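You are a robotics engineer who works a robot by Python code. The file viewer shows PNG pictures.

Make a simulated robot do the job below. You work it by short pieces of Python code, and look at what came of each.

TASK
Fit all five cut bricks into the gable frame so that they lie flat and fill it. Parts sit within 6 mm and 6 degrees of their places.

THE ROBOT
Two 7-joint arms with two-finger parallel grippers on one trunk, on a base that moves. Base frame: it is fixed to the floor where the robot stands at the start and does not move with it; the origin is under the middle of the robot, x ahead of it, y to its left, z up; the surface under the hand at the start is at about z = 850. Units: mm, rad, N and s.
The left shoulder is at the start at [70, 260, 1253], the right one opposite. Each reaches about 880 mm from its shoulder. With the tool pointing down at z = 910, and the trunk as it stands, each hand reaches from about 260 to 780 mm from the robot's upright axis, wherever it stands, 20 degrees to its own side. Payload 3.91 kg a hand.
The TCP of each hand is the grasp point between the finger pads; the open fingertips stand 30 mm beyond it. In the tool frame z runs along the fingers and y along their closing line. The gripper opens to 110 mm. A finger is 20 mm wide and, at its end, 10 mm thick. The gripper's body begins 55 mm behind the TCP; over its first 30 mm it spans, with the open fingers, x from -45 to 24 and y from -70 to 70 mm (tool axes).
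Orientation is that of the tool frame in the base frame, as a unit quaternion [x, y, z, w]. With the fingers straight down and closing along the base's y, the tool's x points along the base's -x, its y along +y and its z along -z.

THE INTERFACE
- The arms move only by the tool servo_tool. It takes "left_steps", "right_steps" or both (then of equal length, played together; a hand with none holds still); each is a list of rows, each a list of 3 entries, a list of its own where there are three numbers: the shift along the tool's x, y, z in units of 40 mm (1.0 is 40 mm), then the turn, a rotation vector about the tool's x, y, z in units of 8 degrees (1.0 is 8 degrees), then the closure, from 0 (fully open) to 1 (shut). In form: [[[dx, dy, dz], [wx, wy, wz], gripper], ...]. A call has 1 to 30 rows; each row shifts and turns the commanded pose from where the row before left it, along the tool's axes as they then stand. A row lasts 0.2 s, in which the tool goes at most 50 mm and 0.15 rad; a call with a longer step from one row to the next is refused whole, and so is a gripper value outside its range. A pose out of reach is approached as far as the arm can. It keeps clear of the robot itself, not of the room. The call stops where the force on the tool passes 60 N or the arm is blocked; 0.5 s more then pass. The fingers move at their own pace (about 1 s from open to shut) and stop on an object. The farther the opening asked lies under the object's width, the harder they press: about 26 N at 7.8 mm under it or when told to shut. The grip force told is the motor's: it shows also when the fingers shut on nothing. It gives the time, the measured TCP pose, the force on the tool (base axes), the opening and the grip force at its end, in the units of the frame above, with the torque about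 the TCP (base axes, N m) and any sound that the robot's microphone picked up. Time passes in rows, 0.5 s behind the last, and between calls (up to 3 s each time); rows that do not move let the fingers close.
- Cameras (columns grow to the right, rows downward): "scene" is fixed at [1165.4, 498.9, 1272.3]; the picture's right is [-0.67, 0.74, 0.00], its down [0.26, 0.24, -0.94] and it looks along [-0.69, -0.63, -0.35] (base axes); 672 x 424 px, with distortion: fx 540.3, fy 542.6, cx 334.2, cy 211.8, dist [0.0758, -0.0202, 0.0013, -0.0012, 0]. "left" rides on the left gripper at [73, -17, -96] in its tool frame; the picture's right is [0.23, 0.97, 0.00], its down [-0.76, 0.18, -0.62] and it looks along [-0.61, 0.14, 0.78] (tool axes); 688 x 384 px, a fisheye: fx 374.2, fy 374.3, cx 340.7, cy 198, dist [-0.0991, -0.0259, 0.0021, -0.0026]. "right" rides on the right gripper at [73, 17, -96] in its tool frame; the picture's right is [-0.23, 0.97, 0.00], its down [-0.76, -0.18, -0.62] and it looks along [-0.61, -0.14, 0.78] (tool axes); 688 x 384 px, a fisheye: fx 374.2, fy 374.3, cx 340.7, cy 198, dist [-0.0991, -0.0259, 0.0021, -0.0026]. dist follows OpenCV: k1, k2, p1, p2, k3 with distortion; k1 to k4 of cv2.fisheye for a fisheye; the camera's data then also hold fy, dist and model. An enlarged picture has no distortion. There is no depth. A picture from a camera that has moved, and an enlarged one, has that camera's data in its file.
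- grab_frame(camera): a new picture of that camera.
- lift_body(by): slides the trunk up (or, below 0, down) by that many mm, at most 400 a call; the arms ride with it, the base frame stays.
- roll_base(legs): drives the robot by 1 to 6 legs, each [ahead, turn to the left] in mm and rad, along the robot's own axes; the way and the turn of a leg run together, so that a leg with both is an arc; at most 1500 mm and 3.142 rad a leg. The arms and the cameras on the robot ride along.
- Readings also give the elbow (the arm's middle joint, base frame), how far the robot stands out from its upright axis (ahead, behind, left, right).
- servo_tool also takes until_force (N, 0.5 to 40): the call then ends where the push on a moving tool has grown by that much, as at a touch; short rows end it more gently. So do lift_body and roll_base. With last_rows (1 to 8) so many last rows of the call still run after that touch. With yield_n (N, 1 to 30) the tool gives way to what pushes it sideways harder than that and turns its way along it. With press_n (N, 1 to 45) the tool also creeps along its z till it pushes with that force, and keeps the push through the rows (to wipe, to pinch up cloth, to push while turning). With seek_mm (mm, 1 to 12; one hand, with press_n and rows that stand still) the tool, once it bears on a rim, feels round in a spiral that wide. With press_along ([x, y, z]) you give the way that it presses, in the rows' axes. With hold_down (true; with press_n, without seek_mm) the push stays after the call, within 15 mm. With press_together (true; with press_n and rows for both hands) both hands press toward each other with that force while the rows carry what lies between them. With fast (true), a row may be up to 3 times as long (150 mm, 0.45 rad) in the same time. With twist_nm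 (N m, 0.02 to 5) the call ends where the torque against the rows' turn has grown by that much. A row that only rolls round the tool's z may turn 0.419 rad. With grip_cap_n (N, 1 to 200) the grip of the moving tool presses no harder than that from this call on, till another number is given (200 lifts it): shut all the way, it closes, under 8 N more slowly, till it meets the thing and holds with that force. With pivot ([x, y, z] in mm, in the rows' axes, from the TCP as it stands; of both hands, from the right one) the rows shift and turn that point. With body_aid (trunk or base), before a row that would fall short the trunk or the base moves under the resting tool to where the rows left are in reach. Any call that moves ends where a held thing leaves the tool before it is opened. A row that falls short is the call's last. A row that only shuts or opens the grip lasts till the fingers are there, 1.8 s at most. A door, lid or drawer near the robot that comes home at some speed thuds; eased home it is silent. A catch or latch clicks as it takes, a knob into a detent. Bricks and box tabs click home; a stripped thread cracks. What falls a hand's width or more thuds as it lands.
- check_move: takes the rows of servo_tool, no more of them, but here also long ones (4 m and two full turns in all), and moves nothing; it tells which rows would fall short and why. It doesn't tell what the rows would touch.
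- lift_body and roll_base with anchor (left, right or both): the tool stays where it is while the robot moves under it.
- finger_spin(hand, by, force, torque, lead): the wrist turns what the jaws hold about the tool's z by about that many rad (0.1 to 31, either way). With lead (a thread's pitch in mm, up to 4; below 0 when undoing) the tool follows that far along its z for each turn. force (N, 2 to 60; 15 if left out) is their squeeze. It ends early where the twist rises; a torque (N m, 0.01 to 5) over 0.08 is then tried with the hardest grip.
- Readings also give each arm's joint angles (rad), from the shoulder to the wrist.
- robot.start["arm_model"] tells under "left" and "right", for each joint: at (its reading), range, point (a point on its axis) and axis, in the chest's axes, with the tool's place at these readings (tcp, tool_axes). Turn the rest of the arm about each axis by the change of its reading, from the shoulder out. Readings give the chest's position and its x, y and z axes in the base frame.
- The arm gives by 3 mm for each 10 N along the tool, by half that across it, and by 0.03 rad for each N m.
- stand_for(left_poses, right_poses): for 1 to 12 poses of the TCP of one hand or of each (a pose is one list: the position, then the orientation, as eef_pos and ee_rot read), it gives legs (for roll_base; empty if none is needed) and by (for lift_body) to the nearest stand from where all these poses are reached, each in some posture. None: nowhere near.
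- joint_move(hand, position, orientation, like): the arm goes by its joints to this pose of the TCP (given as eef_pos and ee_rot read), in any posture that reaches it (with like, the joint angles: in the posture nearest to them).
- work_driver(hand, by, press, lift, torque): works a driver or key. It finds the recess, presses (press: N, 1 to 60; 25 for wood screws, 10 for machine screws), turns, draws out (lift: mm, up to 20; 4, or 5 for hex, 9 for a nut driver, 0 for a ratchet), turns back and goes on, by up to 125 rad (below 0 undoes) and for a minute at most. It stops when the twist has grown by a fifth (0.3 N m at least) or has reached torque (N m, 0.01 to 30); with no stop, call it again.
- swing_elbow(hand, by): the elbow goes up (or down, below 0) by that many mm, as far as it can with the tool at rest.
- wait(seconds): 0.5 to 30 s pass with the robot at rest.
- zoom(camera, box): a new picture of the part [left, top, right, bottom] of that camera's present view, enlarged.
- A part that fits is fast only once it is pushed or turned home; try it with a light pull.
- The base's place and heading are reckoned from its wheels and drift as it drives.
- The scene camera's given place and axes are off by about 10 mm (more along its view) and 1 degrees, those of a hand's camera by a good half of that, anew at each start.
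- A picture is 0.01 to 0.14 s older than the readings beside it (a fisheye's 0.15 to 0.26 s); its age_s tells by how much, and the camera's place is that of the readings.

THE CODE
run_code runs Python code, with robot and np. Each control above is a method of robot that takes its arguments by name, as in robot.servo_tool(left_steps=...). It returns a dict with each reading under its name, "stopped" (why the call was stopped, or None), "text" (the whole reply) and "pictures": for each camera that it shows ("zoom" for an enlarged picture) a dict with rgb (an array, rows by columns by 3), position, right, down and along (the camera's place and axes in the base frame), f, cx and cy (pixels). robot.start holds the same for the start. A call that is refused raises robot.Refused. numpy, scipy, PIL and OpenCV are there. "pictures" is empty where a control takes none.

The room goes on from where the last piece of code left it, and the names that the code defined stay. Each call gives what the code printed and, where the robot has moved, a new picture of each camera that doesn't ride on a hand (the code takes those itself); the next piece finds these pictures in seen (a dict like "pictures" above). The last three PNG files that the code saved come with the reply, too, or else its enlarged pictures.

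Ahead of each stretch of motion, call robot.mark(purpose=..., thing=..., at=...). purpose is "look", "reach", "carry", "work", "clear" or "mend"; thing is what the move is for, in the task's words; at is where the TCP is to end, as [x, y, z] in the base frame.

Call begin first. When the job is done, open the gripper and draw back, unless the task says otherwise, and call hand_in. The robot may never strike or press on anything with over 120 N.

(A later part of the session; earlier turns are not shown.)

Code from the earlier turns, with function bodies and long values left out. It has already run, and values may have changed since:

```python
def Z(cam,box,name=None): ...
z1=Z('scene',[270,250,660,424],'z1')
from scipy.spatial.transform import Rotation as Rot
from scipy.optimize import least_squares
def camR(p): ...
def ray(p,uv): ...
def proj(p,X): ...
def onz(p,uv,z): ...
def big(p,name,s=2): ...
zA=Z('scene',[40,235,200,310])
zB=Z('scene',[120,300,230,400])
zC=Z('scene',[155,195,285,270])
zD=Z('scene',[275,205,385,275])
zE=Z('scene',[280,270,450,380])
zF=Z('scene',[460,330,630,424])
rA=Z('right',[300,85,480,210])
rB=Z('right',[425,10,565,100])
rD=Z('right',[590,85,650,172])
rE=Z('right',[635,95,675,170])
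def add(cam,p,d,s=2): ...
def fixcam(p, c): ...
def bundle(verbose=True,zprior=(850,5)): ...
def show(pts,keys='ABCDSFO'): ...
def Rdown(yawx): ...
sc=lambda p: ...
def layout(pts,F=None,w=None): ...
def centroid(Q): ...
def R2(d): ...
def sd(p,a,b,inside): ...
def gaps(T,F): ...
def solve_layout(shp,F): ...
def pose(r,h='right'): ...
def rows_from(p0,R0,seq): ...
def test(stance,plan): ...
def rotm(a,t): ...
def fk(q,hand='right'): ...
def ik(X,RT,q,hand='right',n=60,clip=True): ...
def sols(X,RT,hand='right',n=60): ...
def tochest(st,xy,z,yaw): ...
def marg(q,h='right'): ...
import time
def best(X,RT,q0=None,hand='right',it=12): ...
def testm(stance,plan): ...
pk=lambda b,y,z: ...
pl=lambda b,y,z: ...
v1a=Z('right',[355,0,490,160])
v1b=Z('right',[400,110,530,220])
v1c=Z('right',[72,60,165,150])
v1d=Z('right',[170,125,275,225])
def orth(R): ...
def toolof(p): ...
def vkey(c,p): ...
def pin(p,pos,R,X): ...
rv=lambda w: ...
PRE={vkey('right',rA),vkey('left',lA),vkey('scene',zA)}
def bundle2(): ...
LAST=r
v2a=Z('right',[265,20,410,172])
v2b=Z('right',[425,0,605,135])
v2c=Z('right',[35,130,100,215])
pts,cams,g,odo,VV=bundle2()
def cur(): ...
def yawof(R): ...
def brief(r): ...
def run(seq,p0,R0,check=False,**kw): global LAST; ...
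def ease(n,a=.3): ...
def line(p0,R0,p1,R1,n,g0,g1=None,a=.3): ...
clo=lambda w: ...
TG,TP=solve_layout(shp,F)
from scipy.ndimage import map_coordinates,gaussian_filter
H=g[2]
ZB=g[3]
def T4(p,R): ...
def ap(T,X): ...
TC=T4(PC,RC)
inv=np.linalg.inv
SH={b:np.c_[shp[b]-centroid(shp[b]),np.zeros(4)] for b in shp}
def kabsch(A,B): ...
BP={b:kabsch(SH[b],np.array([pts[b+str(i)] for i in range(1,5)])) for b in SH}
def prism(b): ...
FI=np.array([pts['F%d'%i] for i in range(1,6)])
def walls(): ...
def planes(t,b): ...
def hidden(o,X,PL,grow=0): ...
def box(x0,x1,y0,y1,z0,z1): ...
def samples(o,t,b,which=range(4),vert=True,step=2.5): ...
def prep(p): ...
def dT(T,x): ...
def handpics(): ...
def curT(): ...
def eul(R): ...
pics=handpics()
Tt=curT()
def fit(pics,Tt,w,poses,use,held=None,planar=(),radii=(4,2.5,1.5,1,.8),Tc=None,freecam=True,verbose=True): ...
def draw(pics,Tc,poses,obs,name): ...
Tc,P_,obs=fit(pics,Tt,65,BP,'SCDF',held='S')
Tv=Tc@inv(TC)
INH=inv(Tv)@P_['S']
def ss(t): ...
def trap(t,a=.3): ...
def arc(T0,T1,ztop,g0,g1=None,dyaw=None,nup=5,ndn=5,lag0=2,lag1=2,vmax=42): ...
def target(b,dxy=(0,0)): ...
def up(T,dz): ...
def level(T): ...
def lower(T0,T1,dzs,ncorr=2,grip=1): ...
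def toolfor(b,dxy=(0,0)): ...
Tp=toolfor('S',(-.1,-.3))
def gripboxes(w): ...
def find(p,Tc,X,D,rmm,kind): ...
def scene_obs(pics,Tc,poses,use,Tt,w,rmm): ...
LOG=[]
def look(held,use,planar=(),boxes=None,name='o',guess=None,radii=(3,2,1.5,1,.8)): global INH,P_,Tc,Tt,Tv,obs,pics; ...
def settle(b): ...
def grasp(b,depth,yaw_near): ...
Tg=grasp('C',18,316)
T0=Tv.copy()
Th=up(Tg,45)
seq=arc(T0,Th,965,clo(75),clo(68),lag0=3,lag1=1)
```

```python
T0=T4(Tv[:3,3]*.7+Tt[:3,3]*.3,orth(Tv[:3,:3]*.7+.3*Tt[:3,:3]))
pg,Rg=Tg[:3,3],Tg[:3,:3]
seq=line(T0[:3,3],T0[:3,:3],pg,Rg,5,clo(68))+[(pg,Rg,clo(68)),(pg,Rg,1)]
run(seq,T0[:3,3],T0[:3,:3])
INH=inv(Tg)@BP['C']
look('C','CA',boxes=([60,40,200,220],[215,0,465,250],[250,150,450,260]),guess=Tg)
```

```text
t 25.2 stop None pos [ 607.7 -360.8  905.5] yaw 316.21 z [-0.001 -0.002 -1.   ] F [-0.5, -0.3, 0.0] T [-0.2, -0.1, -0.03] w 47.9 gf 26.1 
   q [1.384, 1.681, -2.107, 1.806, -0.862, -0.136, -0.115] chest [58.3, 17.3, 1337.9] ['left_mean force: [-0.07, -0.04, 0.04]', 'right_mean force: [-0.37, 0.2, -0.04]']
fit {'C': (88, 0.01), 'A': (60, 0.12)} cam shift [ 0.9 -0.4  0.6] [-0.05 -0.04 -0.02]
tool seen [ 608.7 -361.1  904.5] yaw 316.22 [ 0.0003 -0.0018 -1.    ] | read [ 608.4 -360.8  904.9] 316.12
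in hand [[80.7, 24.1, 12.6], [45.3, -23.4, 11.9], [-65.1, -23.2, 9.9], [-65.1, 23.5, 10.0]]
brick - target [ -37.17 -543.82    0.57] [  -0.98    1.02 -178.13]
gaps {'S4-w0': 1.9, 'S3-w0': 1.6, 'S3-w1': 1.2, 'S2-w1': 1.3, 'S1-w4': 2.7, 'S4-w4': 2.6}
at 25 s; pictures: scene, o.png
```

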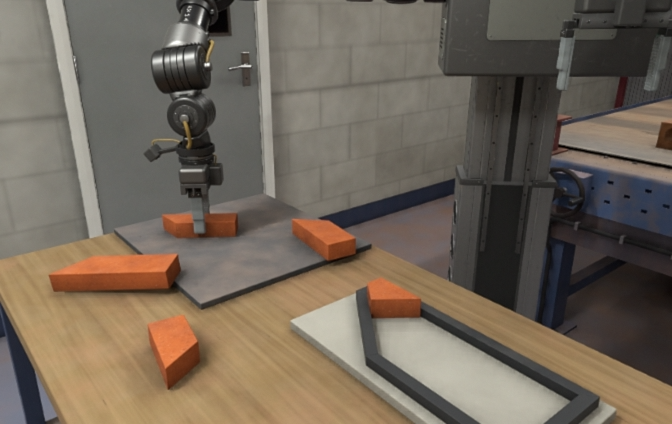

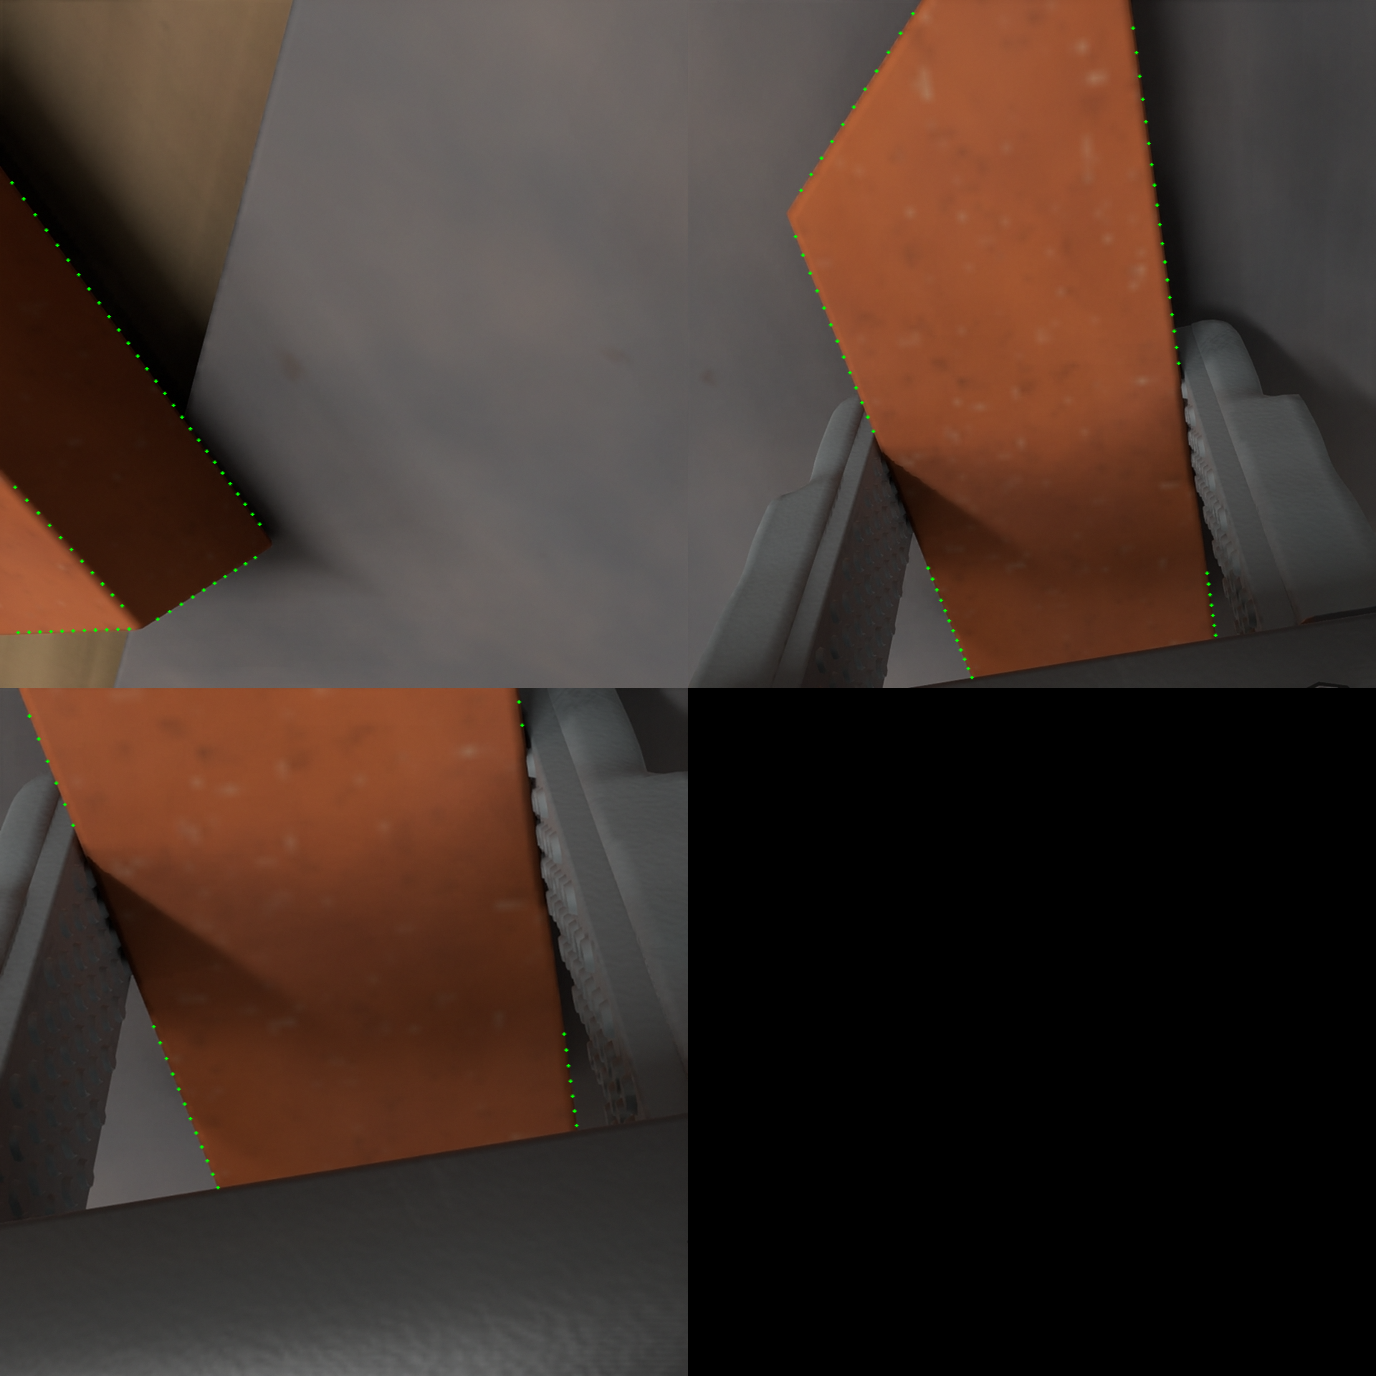

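```python
def samples(o,t,b,which=range(4),vert=True,step=2.5):
    rb=.7 if vert else .35
    PL=planes(t,b); vis=PL[:,:3]@o+PL[:,3]; E=[]
    for i in which:
        j=(i+1)%4; dist=np.linalg.norm(o-(t[i]+t[j])/2)
        if vis[i]<0 or vis[i]/dist>.12: E.append((t[i],t[j],i,PL[i,:3],PL[4,:3],vis[i]<0))
        if vis[i]/dist>.12: E.append((b[i],b[j],4+i,PL[i,:3],PL[5,:3],True))
        if vert and vis[i]*vis[(i-1)%4]<0: E.append((t[i],b[i],8+i,None,None,True))
    X=[];D=[];I=[]
    for a,c,k,n1,n2,sil in E:
        L=np.linalg.norm(c-a); d=(c-a)/L; off=0
        if n1 is not None:
            bis=(n1+n2)/np.sqrt(2)
            m=np.cross(d,a-o); m/=np.linalg.norm(m); m*=np.sign(m@bis)
            off=rb*((m if sil else bis)-n1-n2)
        for s in np.arange(3,L-3,step): X.append(a+d*s+off);D.append(d);I.append(k)
    return np.array(X).reshape(-1,3),np.array(D).reshape(-1,3),np.array(I)
BP0={b:kabsch(SH[b],np.array([pts[b+str(i)] for i in range(1,5)])) for b in SH}; SH0=dict(SH); FI0=FI.copy()
def viewT(c,p):
    R=orth(camR(p)); pos=p['position']+R@cams[c][:3]; R=R@rv(cams[c][3:]); kk=vkey(c,p)
    if kk in VV: pos=pos+VV[kk][:3]; R=rv(VV[kk][3:])@R
    if kk in PRE: Q=rv([0,0,odo[2]]); pos=Q@pos+[odo[0],odo[1],0]; R=Q@R
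    return T4(pos,R)
TS=viewT('scene',zA); FAR=T4([0,0,3000],np.eye(3))
def model(m):
    al,w1,w2,lS,lB,lC,lD,lA_,h,L,Hh,hs,ww,hf,fx,fy,fa,zb=m; t=np.tan(np.radians(al)); ca,sa=np.cos(np.radians(al)),np.sin(np.radians(al)); S={}
    for b,w,l,sg in (('B',w1,lB,1),('C',w1,lC,1),('D',w2,lD,-1),('A',w2,lA_,-1)):
        S[b]=np.array([[l,0],[l-w*t,sg*w],[0,sg*w],[0,0]])
    k=lS*ca-w1*sa
    S['S']=np.array([[lS,0],[0,0],[0,w1],[k*ca,w1+k*sa]])
    for b in S:
        Q=np.c_[S[b]-centroid(S[b]),np.zeros(4)]; A,B=Q[:,:2],SH0[b][:,:2]
        an=np.arctan2((A[:,0]*B[:,1]-A[:,1]*B[:,0]).sum(),(A*B).sum()); S[b]=Q@rv([0,0,an]).T
    eu=R2(fa)[:,0]; ev=np.array([eu[1],-eu[0]]); th=np.tan(np.radians(al/2)); t2=np.tan(np.radians((90-al)/2))
    I=np.array([[0,0],[0,hs],[(Hh-hs)/t,Hh],[L,Hh],[L,0]]); O=I+ww*np.array([[-1,-1],[-1,t2],[-th,1],[1,1],[1,-1]])
    f=lambda U:np.c_[[fx,fy]+U[:,:1]*eu+U[:,1:]*ev,np.full(5,zb+hf)]
    return S,f(I),f(O),h,hf,zb
M=np.array([36.9,47.9,57.6,71,108.5,146,141.3,186.4,30.8,310.4,120.7,30.7,15.3,13.5,571.2,51.2,81.4,862.1])
VIEWS=[dict(pics=[zA,zB,zC,zD,zE,zF,z1],T=TS,w=None,use='SBCDAF'),dict(pics=[rA,rB,rD,rE],T=viewT('right',rA),w=110,use='SCDAF'),
 dict(pics=[v1a,v1b,v1c,v1d],T=viewT('right',v1a),w=110,use='ABF'),dict(pics=[v2a,v2b,v2c],T=viewT('right',v2a),w=110,use='SCF'),
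 dict(pics=LOG[0]['pics'],T=LOG[0]['Tc'],w=65,use='F',P={'S':LOG[0]['P']['S']}),dict(pics=LOG[1]['pics'],T=LOG[1]['Tc'],w=69,use='CA')]
for v in VIEWS: v['T0']=v['T'].copy()
def ends(b,I,S,fi,fo,h,hf):
    out=[]
    for k in I:
        si,k=divmod(k,100)
        t=np.array([fi[si],fi[(si+1)%5],fo[(si+1)%5],fo[si]]) if b=='F' else S[b]; bt=t-[0,0,hf if b=='F' else h]; i=k%4; j=(i+1)%4
        out.append([(t[i],t[j]),(bt[i],bt[j]),(t[i],bt[i])][k//4])
    return np.array(out)
t_=time.time()
for rmm in (2,1.2,.9):
    SH,FI,FO,H,HF,ZB=model(M); cur_m=(SH,FI,FO,H,HF); ALL=[]
    for vi,v in enumerate(VIEWS):
        for b,p,X,uv,n,sc_,I in scene_obs(v['pics'],v['T'],{**BP0,**v.get('P',{})},v['use'],FAR if v['w'] is None else v['T']@inv(TC),v['w'] or 110,rmm):
            U,ii=np.unique(I,return_inverse=True); E=ends(b,U,*cur_m)[ii]; d=E[:,1]-E[:,0]; s=(((X-E[:,0])*d).sum(1)/(d*d).sum(1))[:,None]
            ALL.append((vi,b,p,U,ii,s,X-E[:,0]-s*d,uv,n,sc_))
    def un(x):
        m=M+x[:18]; k=20; P={}
        for b in 'SCDB': P[b]=dT(BP0[b],np.array([x[k],x[k+1],x[18+(b=='B')],0,0,x[k+2]])); k+=3
        P['A']=dT(BP0['A'],x[k:k+6]); k+=6
        return m,P,[dT(v['T'],x[k+6*i:k+6*i+6]) for i,v in enumerate(VIEWS)]
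    def raw(x):
        m,P,Ts=un(x); mm=model(m)[:5]; r=[]
        for vi,b,p,U,ii,s,off,uv,n,sc_ in ALL:
            E=ends(b,U,*mm)[ii]; X=E[:,0]+s*(E[:,1]-E[:,0])+off
            r.append(((pin(p,Ts[vi][:3,3],Ts[vi][:3,:3],X if b=='F' else ap(P[b],X))-uv)*n).sum(1)/sc_)
        return np.concatenate(r)
    def res(x):
        m,P,Ts=un(x); r=[raw(x)*W/.4]
        for i,(v,T) in enumerate(zip(VIEWS,Ts)):
            k=.2 if i==0 else 1
            r+=[k*(T[:3,3]-v['T0'][:3,3])/1.,k*Rot.from_matrix(T[:3,:3]@v['T0'][:3,:3].T).as_rotvec()/.002]
        return np.concatenate(r)
    x=np.zeros(38+6*len(VIEWS))
    for cs in (rmm/2,.25):
        W=1/np.sqrt(1+(raw(x)/cs)**2); x=least_squares(res,x,x_scale='jac',max_nfev=4).x
    rr=raw(x); M,BP0,Ts=un(x)
    for v,T in zip(VIEWS,Ts): v['T']=T
    print(len(rr),np.median(np.abs(rr)).round(3),M.round(2).tolist(),round(time.time()-t_))
SH,FI,FO,H,HF,ZB=model(M); TS=VIEWS[0]['T']
for v in VIEWS: print((v['T'][:3,3]-v['T0'][:3,3]).round(1),eul(v['T'][:3,:3]@v['T0'][:3,:3].T))
for b in BP0: print(b,BP0[b][:3,3].round(1),eul(BP0[b][:3,:3]),np.abs(SH[b]-SH0[b]).max().round(2))
TG,TP=solve_layout({b:SH[b][:,:2] for b in SH},FI[:,:2]); print({k:round(float(v),2) for k,v in gaps(TG,FI[:,:2]).items()}); print(TP)
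for b in 'ABCD': BP[b]=BP0[b]
```

```text
3226 0.081 [36.89, 47.68, 57.64, 70.95, 109.25, 146.15, 140.71, 186.35, 31.53, 310.64, 120.79, 30.7, 15.57, 13.53, 571.17, 51.16, 81.43, 862.03] 3
3290 0.076 [36.87, 47.6, 57.61, 70.82, 109.15, 146.06, 140.47, 186.16, 31.67, 310.74, 120.89, 30.77, 15.57, 13.6, 571.1, 51.13, 81.44, 861.92] 5
3289 0.072 [36.86, 47.59, 57.61, 70.79, 108.97, 146.04, 140.43, 186.11, 31.72, 310.78, 120.94, 30.82, 15.56, 13.63, 571.16, 51.16, 81.43, 861.82] 7
[ 0.9 -0.4 -0.1] [ 0.03  0.02 -0.06]
[ 0.2  0.7 -0.3] [-0.02 -0.02 -0.  ]
[-0.8 -0.8  1.2] [ 0.08 -0.06  0.09]
[-0.   0.3 -0.9] [0.01 0.06 0.03]
[ 0.5 -0.3  0.5] [-0.01  0.1   0.05]
[ 0.   0.  -0.4] [-0.01 -0.   -0.06]
S [ 596.1 -236.7  891.4] [ 0.    0.   -0.35] 0.44
C [ 606.2 -360.6  891.4] [ 0.    0.   -0.01] 0.46
D [ 493.3 -142.3  891.4] [ 0.    0.   -0.11] 0.44
B [860.5 -64.  879.3] [0.   0.   0.04] 0.4
A [ 807.9 -295.2  886.3] [0.67 4.54 0.05] 0.32
{'S4-w0': 2.44, 'S3-w0': 2.39, 'S3-w1': 1.96, 'S2-w1': 1.88, 'S1-w4': 2.22, 'S4-w4': 2.07, 'B3-w1': 1.98, 'B4-w1': 1.73, 'B1-w4': 1.95, 'B2-w4': 1.65, 'C3-w1': 2.14, 'C4-w1': 1.9, 'C1-w4': 2.15, 'C2-w4': 1.86, 'D2-w4': 1.75, 'D3-w4': 1.98, 'D3-w3': 2.16, 'D4-w3': 2.29, 'A3-w3': 1.98, 'A4-w3': 2.05, 'A4-w2': 1.84, 'A1-w2': 2.04, 'S1-B': 2.51, 'S2-B': 2.27, 'B1-C': 2.22, 'B4-C': 2.24, 'D1-C': 2.36, 'D2-C': 2.17, 'A1-C': 2.14, 'A2-C': 1.86, 'D1-A': 2.07, 'D4-A': 1.89}
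{'S': array([599.1820904 ,  84.19196046, -47.43321124]), 'B': array([622.77742014, 134.76403524,  63.28644708]), 'C': array([645.00930359, 182.67906932, 177.9182451 ]), 'D': array([640.19834479, 292.04353662,   8.59567359]), 'A': array([695.26608015, 261.04417869, -46.74156717])}
at 25 s; pictures: none, as the robot has not moved
```

```python
# placed S from the scene camera
ps=[Z('scene',[340,265,450,345])]
BP['S']=target('S',(.7,-.5))
_,Pq,_=fit(ps,FAR,110,BP,'SF',planar='S',Tc=TS,radii=(2,1.2,.8)); BP['S']=Pq['S']; print('S - target',(BP['S'][:3,3]-target('S')[:3,3]).round(2),eul(BP['S'][:3,:3]@target('S')[:3,:3].T))
INH=inv(Tv)@BP['C']
look('C','CA',boxes=([60,40,200,220],[215,0,465,250],[250,150,450,260]),guess=Tv)
INH=inv(Tv)@T4(np.r_[P_['C'][:2,3],BP['C'][2,3]],rv([0,0,np.arctan2(P_['C'][1,0],P_['C'][0,0])]))
Tp=toolfor('C'); print(Tp[:3,3],yawof(Tp[:3,:3]))
T0=level(Tv); Th=up(Tp,27)
seq=arc(T0,Th,960,1,dyaw=178)
rows=rows_from(T0[:3,3],T0[:3,:3],seq); c=robot.check_move(right_steps=rows)['text']; print(len(rows),c)
assert 'every row' in c
robot.mark(purpose='carry',thing='long narrow cut brick',at=Tp[:3,3].tolist())
run(seq,T0[:3,3],T0[:3,:3])
look('C','CSF',boxes=([90,40,290,260],[215,0,465,250],[400,30,600,220]))
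big(Z('scene',[350,260,520,380]),'s')
```

```text
fit {'S': (17, 0.02), 'F': (68, 0.03)} cam shift [-0.3  0.3 -0. ] [0.   0.   0.03]
S - target [ 0.72 -0.46  0.  ] [0.   0.   1.56]
fit {'C': (44, 0.03), 'A': (11, 0.01)} cam shift [ 0.  0. -0.] [ 0.    0.   -0.01]
tool seen [ 608.5 -360.9  904.6] yaw 316.16 [-0.0002 -0.0018 -1.    ] | read [ 608.4 -360.8  904.9] 316.12
in hand [[80.9, 24.1, 13.0], [45.3, -23.6, 12.9], [-65.0, -23.8, 12.8], [-65.2, 23.8, 12.9]]
brick - target [ -37.76 -544.1    -1.83] [  -0.02   -0.01 -178.27]
gaps {'S4-w0': 1.5, 'S3-w0': 2.3, 'S3-w1': 0.5, 'S2-w1': 1.7, 'S1-w4': 1.7, 'S4-w4': 3.8}
[643.71434681 182.27845513 906.79005858] 134.43567654779068
29 every row is in reach
t 31.5 stop None pos [644.3 184.5 932.9] yaw 134.46 z [ 0.004 -0.006 -1.   ] F [-0.5, -0.1, -5.1] T [-0.01, -0.04, 0.01] w 47.9 gf 25.9 
   q [1.534, 0.339, -2.066, 1.368, -1.07, 0.061, -2.241] chest [58.4, 18.1, 1337.4] []
fit {'C': (54, 0.01), 'S': (51, 0.3), 'F': (126, 0.07)} cam shift [-0.1 -0.7 -1.1] [-0.06  0.06  0.22]
tool seen [644.4 184.1 931.8] yaw 134.60 [ 0.002  -0.0059 -1.    ] | read [644.4 184.7 932.9] 134.38
in hand [[80.9, 24.3, 12.4], [45.4, -23.5, 12.3], [-65.0, -23.9, 12.2], [-65.2, 23.6, 12.2]]
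brick - target [ 0.72  1.76 26.  ] [-0.39 -0.17  0.07]
gaps {'S4-w0': 1.5, 'S3-w0': 2.3, 'S3-w1': 0.5, 'S2-w1': 1.7, 'S1-w4': 1.7, 'S4-w4': 3.8, 'C3-w1': 2.9, 'C4-w1': 2.7, 'C1-w4': 2.5, 'C2-w4': 2.3}
at 32 s; pictures: scene, o.png, s.png
```

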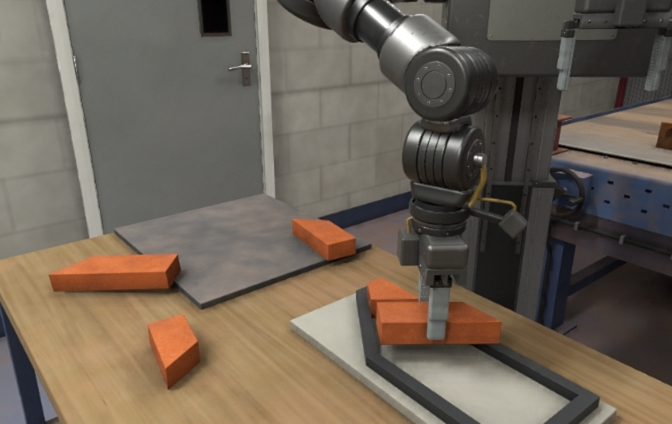

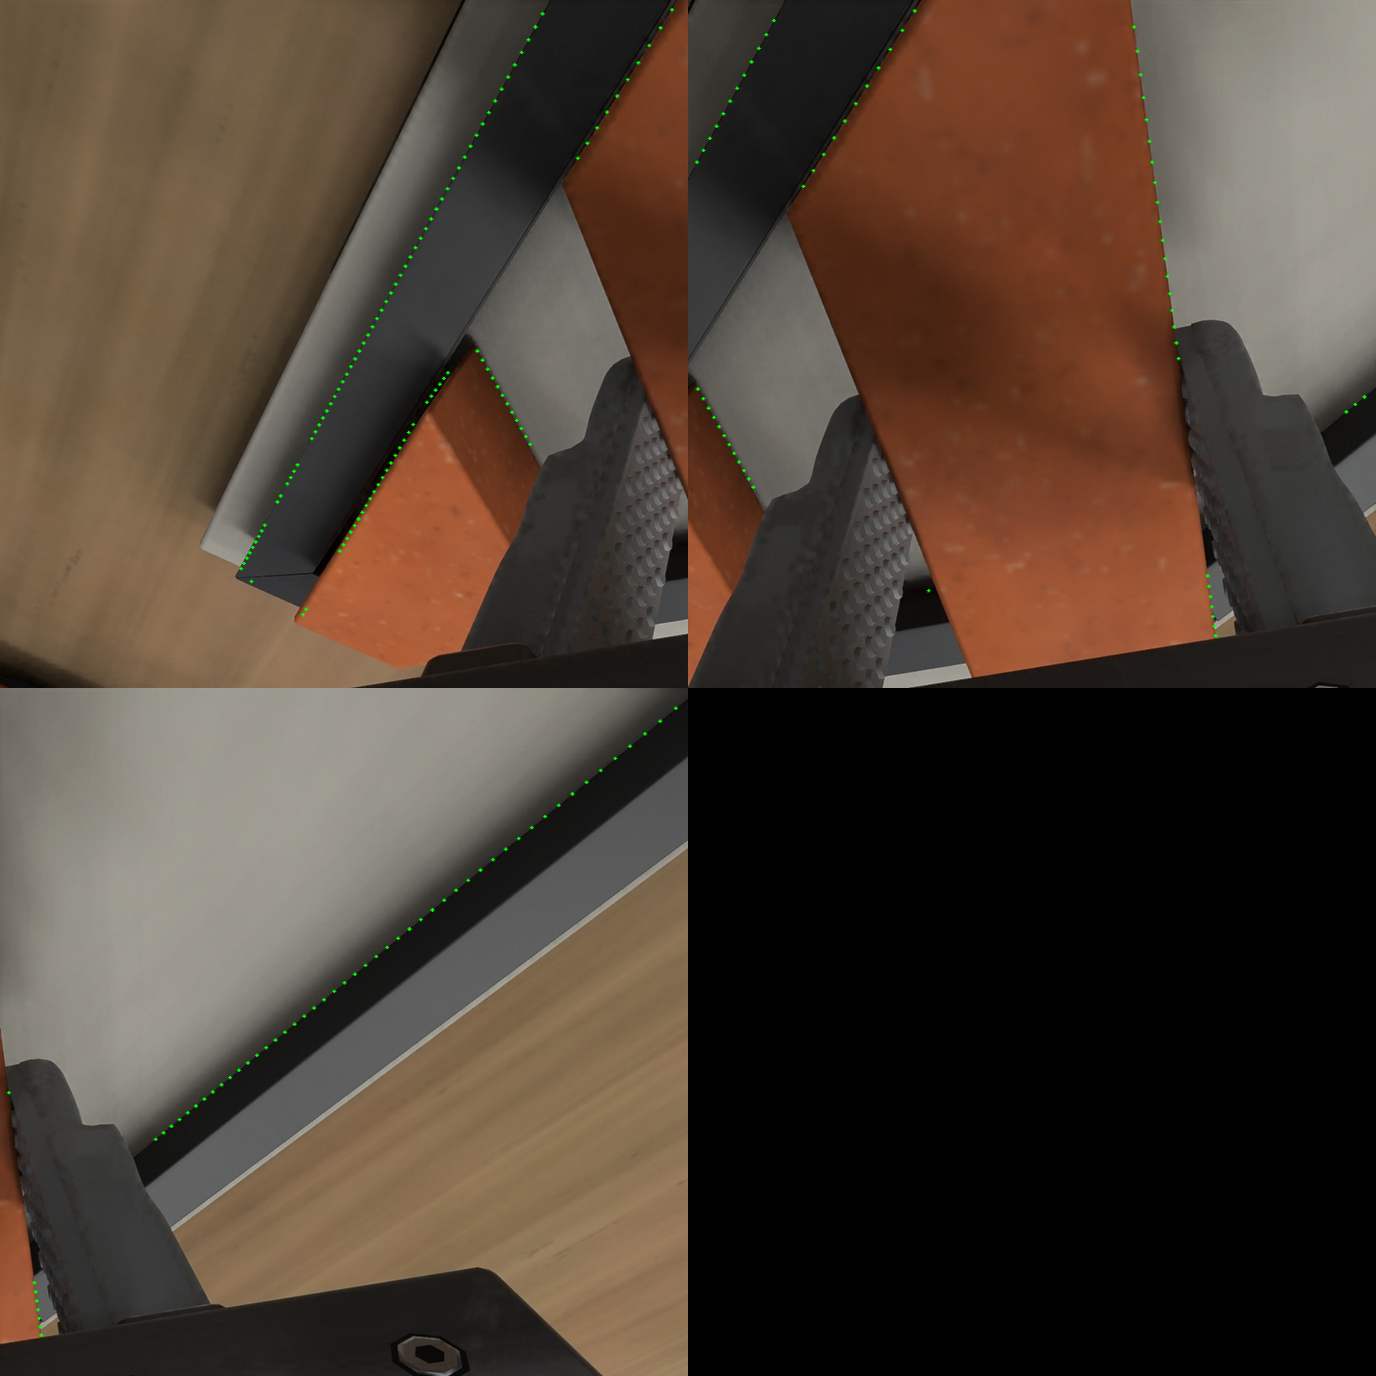

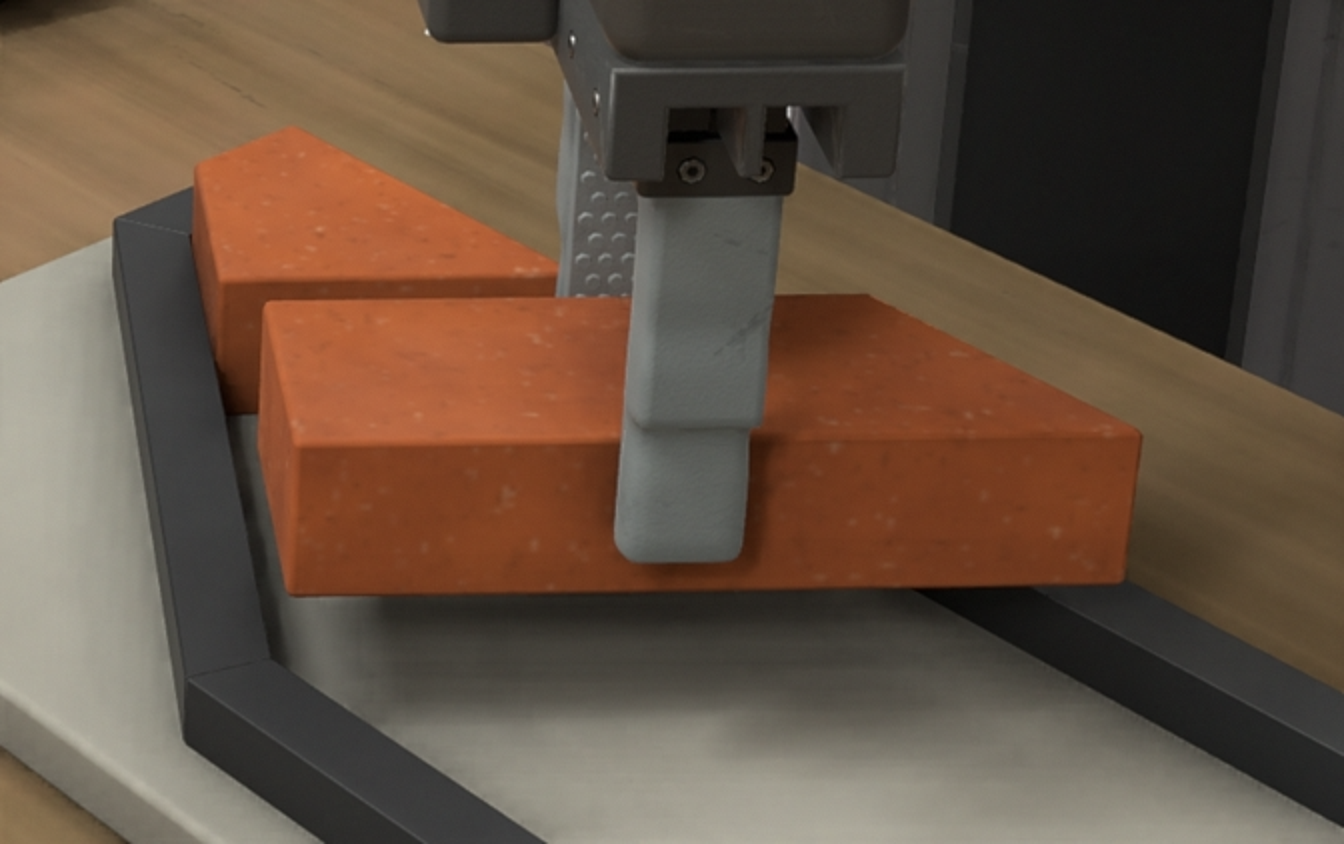

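```python
def scene_obs(pics,Tc,poses,use,Tt,w,rmm):
    o=Tc[:3,3]; obs=[]
    solids={b:[tuple(ap(poses[b],v) for v in prism(b))] for b in poses}; solids['F']=walls()
    PLs=[(b,planes(*s)) for b in solids for s in solids[b]]+[('G',planes(ap(Tt,t),ap(Tt,b))) for t,b in gripboxes(w)]
    for b in use:
        for si,s in enumerate(solids[b]):
            X,D,I=samples(o,*s,which=(0,2),vert=False) if b=='F' else samples(o,*s)
            if not len(X): continue
            v=np.ones(len(X),bool)
            for ob,PL in PLs: v&=~hidden(o,X,PL,(-.4 if b=='F' else -.8) if ob==b else .5)
            X,D,I=X[v],D[v],I[v]
            if not len(X): continue
            for p in pics:
                i,uv,n,sc_=find(p,Tc,X,D,rmm,b)
                if len(i): obs.append((b,p,X[i] if b=='F' else ap(inv(poses[b]),X[i]),uv,n,sc_,I[i]+100*si))
    return obs
for rmm in (1.5,1.0,.8):
    SH,FI,FO,H,HF,ZB=model(M); cur_m=(SH,FI,FO,H,HF); ALL=[]
    for vi,v in enumerate(VIEWS):
        for b,p,X,uv,n,sc_,I in scene_obs(v['pics'],v['T'],{**BP0,**v.get('P',{})},v['use'],FAR if v['w'] is None else v['T']@inv(TC),v['w'] or 110,rmm):
            U,ii=np.unique(I,return_inverse=True); E=ends(b,U,*cur_m)[ii]; d=E[:,1]-E[:,0]; s=(((X-E[:,0])*d).sum(1)/(d*d).sum(1))[:,None]
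            ALL.append((vi,b,p,U,ii,s,X-E[:,0]-s*d,uv,n,sc_))
    x=np.zeros(38+6*len(VIEWS))
    for cs in (rmm/2,.25):
        W=1/np.sqrt(1+(raw(x)/cs)**2); x=least_squares(res,x,x_scale='jac',max_nfev=4).x
    rr=raw(x); M,BP0,Ts=un(x)
    for v,T in zip(VIEWS,Ts): v['T']=T
    print(len(rr),np.median(np.abs(rr)).round(3),M.round(2).tolist())
SH,FI,FO,H,HF,ZB=model(M); TS=VIEWS[0]['T']
for b in BP0: print(b,BP0[b][:3,3].round(1),eul(BP0[b][:3,:3]))
TG,TP=solve_layout({b:SH[b][:,:2] for b in SH},FI[:,:2]); print({k:round(float(v),2) for k,v in gaps(TG,FI[:,:2]).items()}); print(TP)
for b in 'ABD': BP[b]=BP0[b]
BP['S']=target('S',(.7,-.5))
def look(held,use,planar='',boxes=None,sboxes=([345,265,455,345],[350,290,520,400],[450,310,620,424]),name='o',guess=None,radii=(3,2,1.3,.9,.7)):
    global pics,Tt,Tv,P_,INH,Tc
    pics=[Z('right',b) for b in (boxes or ([90,40,290,260],[215,0,465,255],[400,30,600,220]))]; sp=[Z('scene',b) for b in sboxes]; Tt=curT(); w=LAST['right_grip_width']
    Tq=Tt if guess is None else T4((Tt[:3,3]+guess[:3,3])/2,orth(Tt[:3,:3]+guess[:3,:3]))
    P_=dict(BP); Tc=Tq@TC; Tc0=Tc.copy(); Ts=TS.copy()
    if held: P_[held]=Tq@INH
    for rmm in radii:
        ob=[scene_obs(pics,Tc,P_,use,Tc@inv(TC),w,rmm),scene_obs(sp,Ts,P_,use,Tc@inv(TC),w,rmm)]
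        def un(x):
            P=dict(P_); k=12
            if held: P[held]=dT(P_[held],x[12:18]); k=18
            for b in planar: P[b]=dT(P_[b],np.array([x[k],x[k+1],0,0,0,x[k+2]])); k+=3
            return [dT(Tc,x[:6]),dT(Ts,x[6:12])],P
        def raw(x):
            T,P=un(x)
            return np.concatenate([((pin(p,T[i][:3,3],T[i][:3,:3],X if b=='F' else ap(P[b],X))-uv)*n).sum(1)/sc_ for i in (0,1) for b,p,X,uv,n,sc_,I in ob[i]])
        df=lambda A,B,a,b:np.r_[(A[:3,3]-B[:3,3])/a,Rot.from_matrix(A[:3,:3]@B[:3,:3].T).as_rotvec()/b]
        def res(x):
            T,P=un(x); r=[raw(x)*W/.5,df(T[0],Tc0,1.5,.003),df(T[1],TS,.2,.0002)]
            if held: r.append(df(TC@inv(T[0])@P[held],INH,1.5,.015))
            for b in planar: r.append(df(P[b],BP[b],1.5,.02))
            return np.concatenate(r)
        x=np.zeros(12+6*bool(held)+3*len(planar))
        for cs in (rmm,rmm/3,max(rmm/6,.2)):
            W=1/np.sqrt(1+(raw(x)/cs)**2); x=least_squares(res,x,x_scale='jac',max_nfev=5).x
        rr=raw(x); (Tc,Ts),P_=un(x)
    k=0; st_={}
    for i in (0,1):
        for b,p,X,*_ in ob[i]: st_.setdefault('hs'[i]+b,[]).extend(rr[k:k+len(X)]); k+=len(X)
    print('fit',{b:(len(v),round(float(np.median(np.abs(v))),2)) for b,v in st_.items()})
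    Tv=Tc@inv(TC); print('tool seen',Tv[:3,3].round(1),'yaw %.2f'%yawof(Tv[:3,:3]),Tv[:3,2].round(4),'| read',Tt[:3,3].round(1),'%.2f'%yawof(Tt[:3,:3]))
    if held:
        INH=inv(Tv)@P_[held]; print('in hand',ap(INH,SH[held]).round(1).tolist())
    inside={b:ap(P_[b],SH[b]-[0,0,H*.8])[:,:2] for b in P_ if np.linalg.norm(P_[b][:2,3]-TP[b][:2])<20}
    for b in inside: Tg=target(b); print(b,'- target',(P_[b][:3,3]-Tg[:3,3]).round(2),eul(P_[b][:3,:3]@Tg[:3,:3].T))
    for b in planar: BP[b]=P_[b]
    print('gaps',{k:round(float(v),1) for k,v in gaps(inside,FI[:,:2]).items()})
    draw(pics,Tc,P_,ob[0],name)
    if sp: draw(sp,Ts,P_,ob[1],name+'s')
look('C','CSF',planar='S')
```

```text
6960 0.123 [36.82, 47.68, 57.73, 71.21, 109.09, 146.31, 140.83, 186.17, 31.5, 310.74, 120.89, 30.84, 15.59, 13.6, 571.16, 51.16, 81.42, 861.78]
6968 0.121 [36.81, 47.75, 57.8, 71.41, 109.29, 146.47, 141.08, 186.29, 31.32, 310.75, 120.85, 30.85, 15.6, 13.59, 571.2, 51.21, 81.4, 861.72]
6987 0.122 [36.8, 47.8, 57.83, 71.47, 109.52, 146.53, 141.19, 186.45, 31.21, 310.77, 120.83, 30.85, 15.61, 13.58, 571.23, 51.27, 81.4, 861.64]
S [ 596.1 -236.6  890.8] [ 0.    0.   -0.09]
C [ 606.2 -360.6  890.8] [ 0.    0.   -0.01]
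D [ 493.6 -141.8  890.8] [ 0.    0.   -0.18]
B [860.6 -63.8 879.3] [ 0.   0.  -0.2]
A [ 808.  -294.8  886.3] [0.31 4.73 0.09]
{'S4-w0': 2.23, 'S3-w0': 2.18, 'S3-w1': 1.67, 'S2-w1': 1.59, 'S1-w4': 1.94, 'S4-w4': 1.8, 'B3-w1': 1.71, 'B4-w1': 1.47, 'B1-w4': 1.68, 'B2-w4': 1.38, 'C3-w1': 1.82, 'C4-w1': 1.62, 'C1-w4': 1.82, 'C2-w4': 1.56, 'D2-w4': 1.62, 'D3-w4': 1.78, 'D3-w3': 1.86, 'D4-w3': 1.96, 'A3-w3': 1.78, 'A4-w3': 1.83, 'A4-w2': 1.68, 'A1-w2': 1.85, 'S1-B': 2.27, 'S2-B': 2.05, 'B1-C': 1.96, 'B4-C': 2.02, 'D1-C': 2.03, 'D2-C': 1.84, 'A1-C': 1.92, 'A2-C': 1.67, 'D1-A': 1.83, 'D4-A': 1.72}
{'S': array([599.23527644,  84.27506693, -47.41106917]), 'B': array([622.87181944, 134.88899484,  63.31633387]), 'C': array([645.09568478, 182.75079377, 177.97477682]), 'D': array([640.35672821, 292.0656727 ,   8.6049847 ]), 'A': array([695.4398995 , 261.13659331, -46.76143625])}
fit {'hC': (92, 0.03), 'hS': (93, 0.16), 'hF': (229, 0.08), 'sC': (313, 0.11), 'sS': (101, 0.25), 'sF': (511, 0.08)}
tool seen [644.5 184.7 931.2] yaw 134.65 [ 0.0039 -0.0039 -1.    ] | read [644.4 184.7 932.9] 134.38
in hand [[80.8, 24.3, 12.8], [45.3, -23.6, 11.9], [-65.5, -24.1, 11.8], [-65.7, 23.7, 12.7]]
S - target [ 0.63 -0.07  0.  ] [0.  0.  0.2]
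C - target [ 0.91  2.08 26.04] [-0.95  0.45  0.07]
gaps {'S4-w0': 2.2, 'S3-w0': 2.2, 'S3-w1': 1.1, 'S2-w1': 1.2, 'S1-w4': 2.4, 'S4-w4': 2.5, 'C3-w1': 2.5, 'C4-w1': 2.3, 'C1-w4': 2.2, 'C2-w4': 2.0}
at 32 s; pictures: o.png, os.png
```

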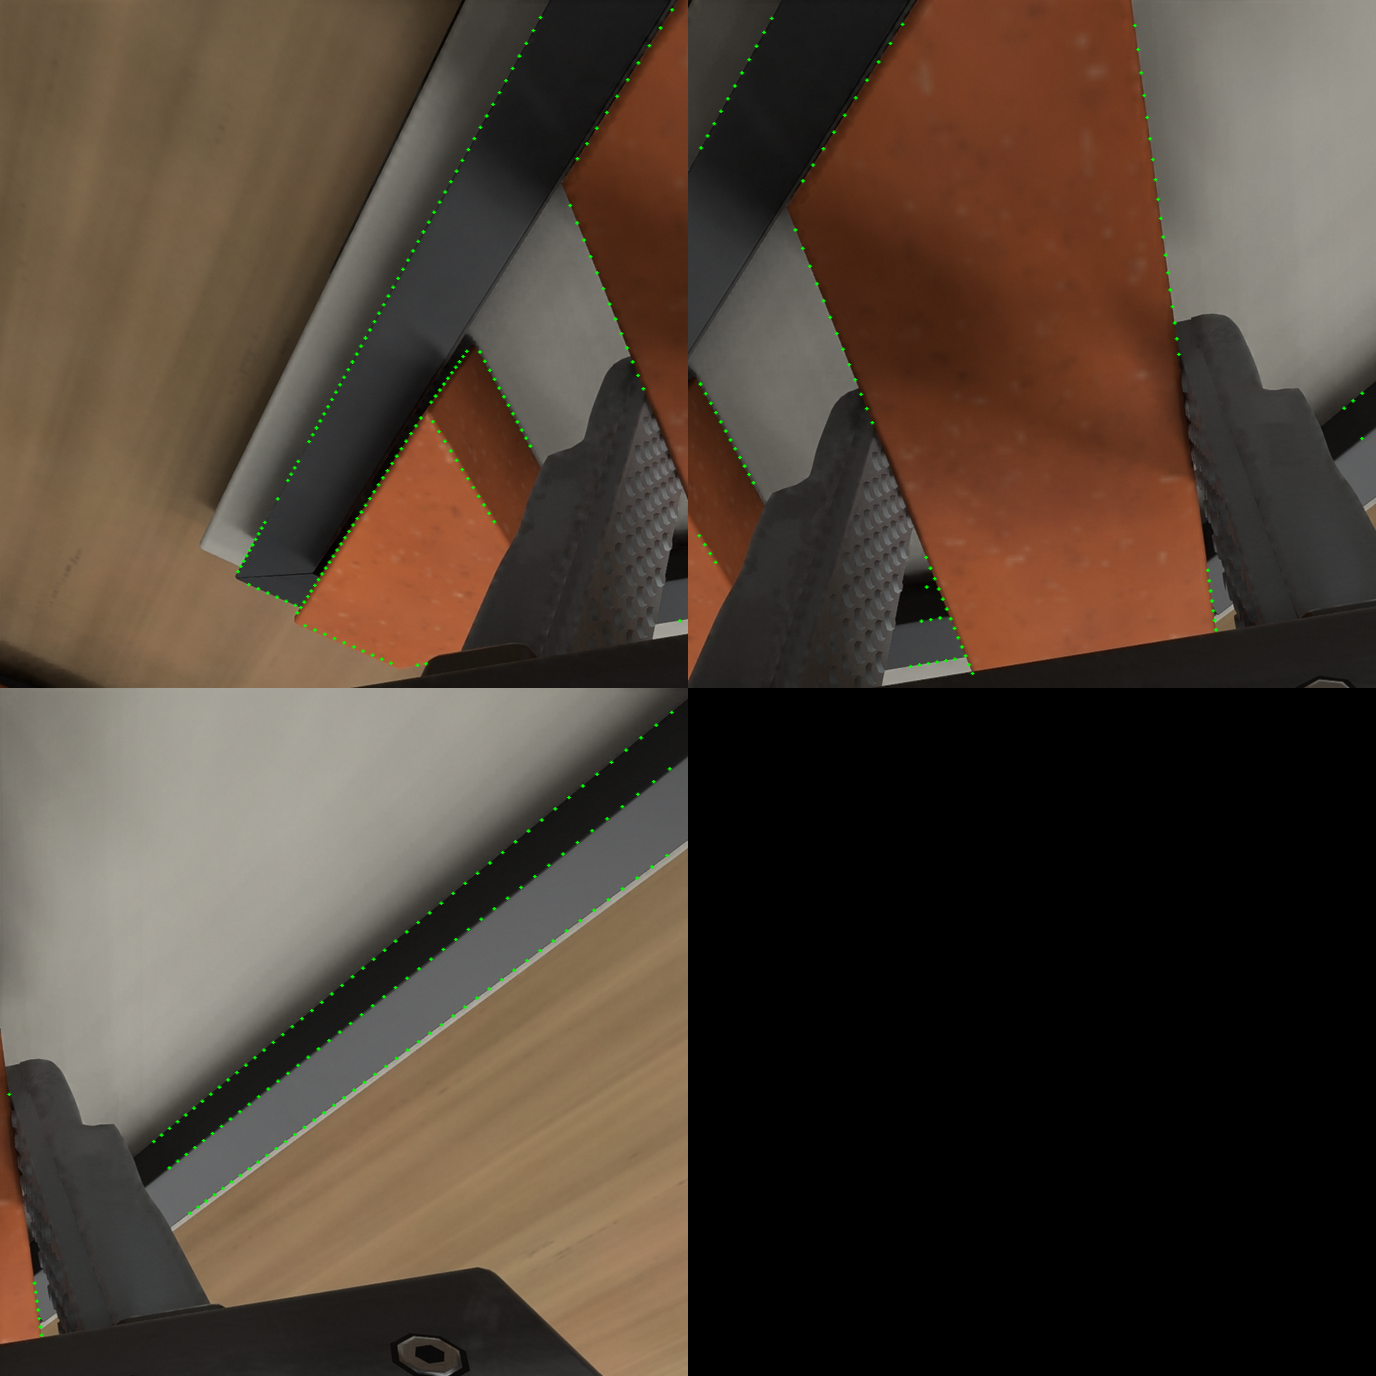

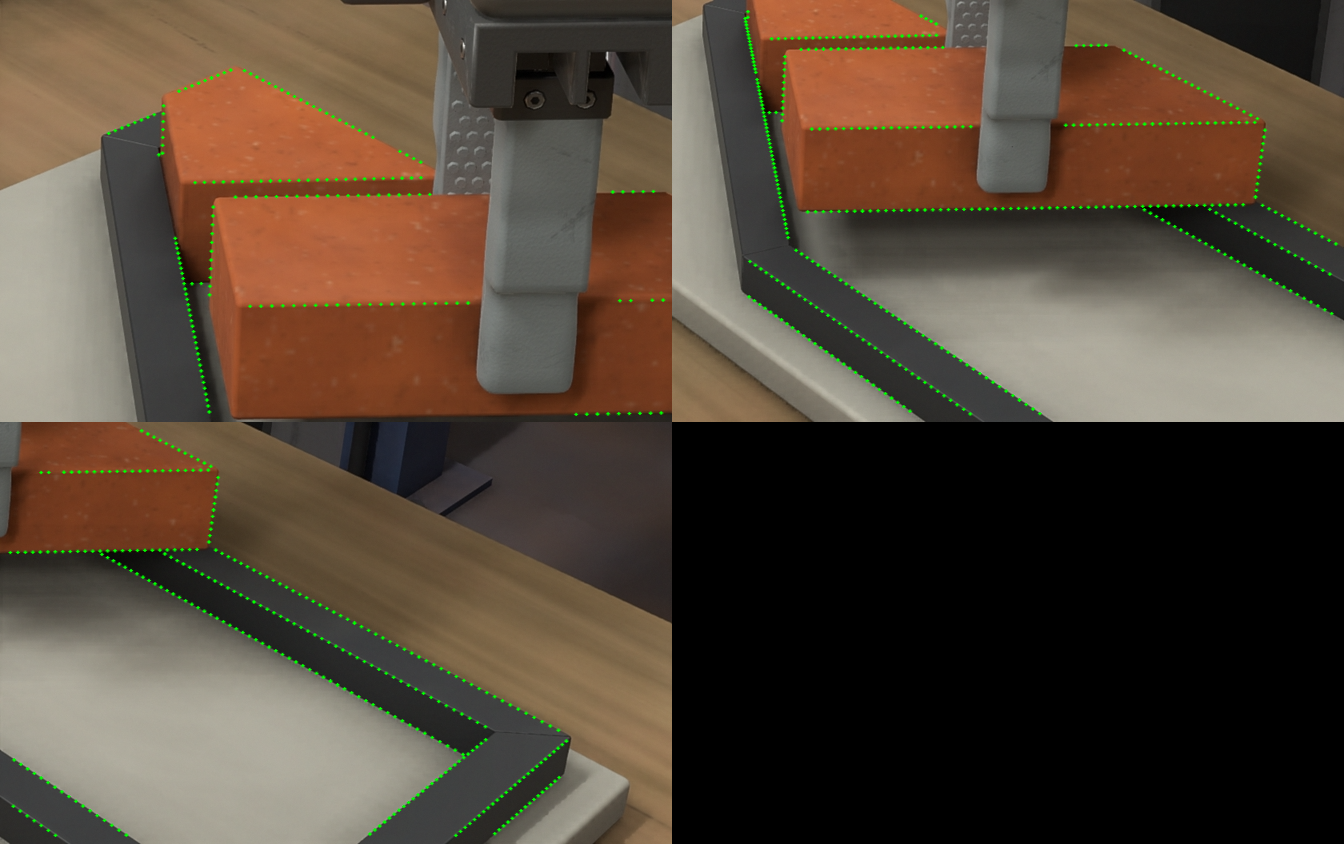

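```python
Tp=toolfor('C',(.1,.2)); print(Tp[:3,3],yawof(Tp[:3,:3]))
run(lower(Tv,Tp,[5,5,5,4,3,2,1,1,1,1,1]),Tv[:3,3],Tv[:3,:3],until_force=5)
look('C','CSF',planar='S',guess=Tp)
```

```text
[643.91292759 182.93103439 905.1678593 ] 134.5804148487947
t 34.4 stop stopped in row 11 (right hand): the force on the tool changed by as much as was asked; the commanded pose now lies on the row's line, as far along as the tool got pos [644.  182.5 907.4] yaw 134.35 z [ 0.001  0.002 -1.   ] F [0.2, -0.4, -2.0] T [0.13, 0.06, 0.01] w 47.9 gf 25.5 
   q [1.489, 0.323, -2.098, 1.321, -1.014, 0.052, -2.26] chest [58.3, 18.5, 1340.5] []
fit {'hC': (91, 0.04), 'hS': (64, 0.08), 'hF': (180, 0.07), 'sC': (297, 0.07), 'sS': (112, 0.16), 'sF': (472, 0.09)}
tool seen [644.3 183.  905.1] yaw 134.51 [ 0.001  0.003 -1.   ] | read [644.1 182.4 906.9] 134.35
in hand [[80.8, 24.2, 13.0], [45.2, -23.7, 12.1], [-65.6, -24.0, 11.9], [-65.7, 23.8, 12.7]]
S - target [0.77 0.07 0.  ] [0.   0.   0.19]
C - target [ 0.71  0.51 -0.22] [-0.61  0.59 -0.02]
gaps {'S4-w0': 2.3, 'S3-w0': 2.4, 'S3-w1': 1.1, 'S2-w1': 1.2, 'S1-w4': 2.5, 'S4-w4': 2.7, 'C3-w1': 1.7, 'C4-w1': 1.5, 'C1-w4': 2.3, 'C2-w4': 2.0}
at 34 s; pictures: scene, o.png, os.png
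```

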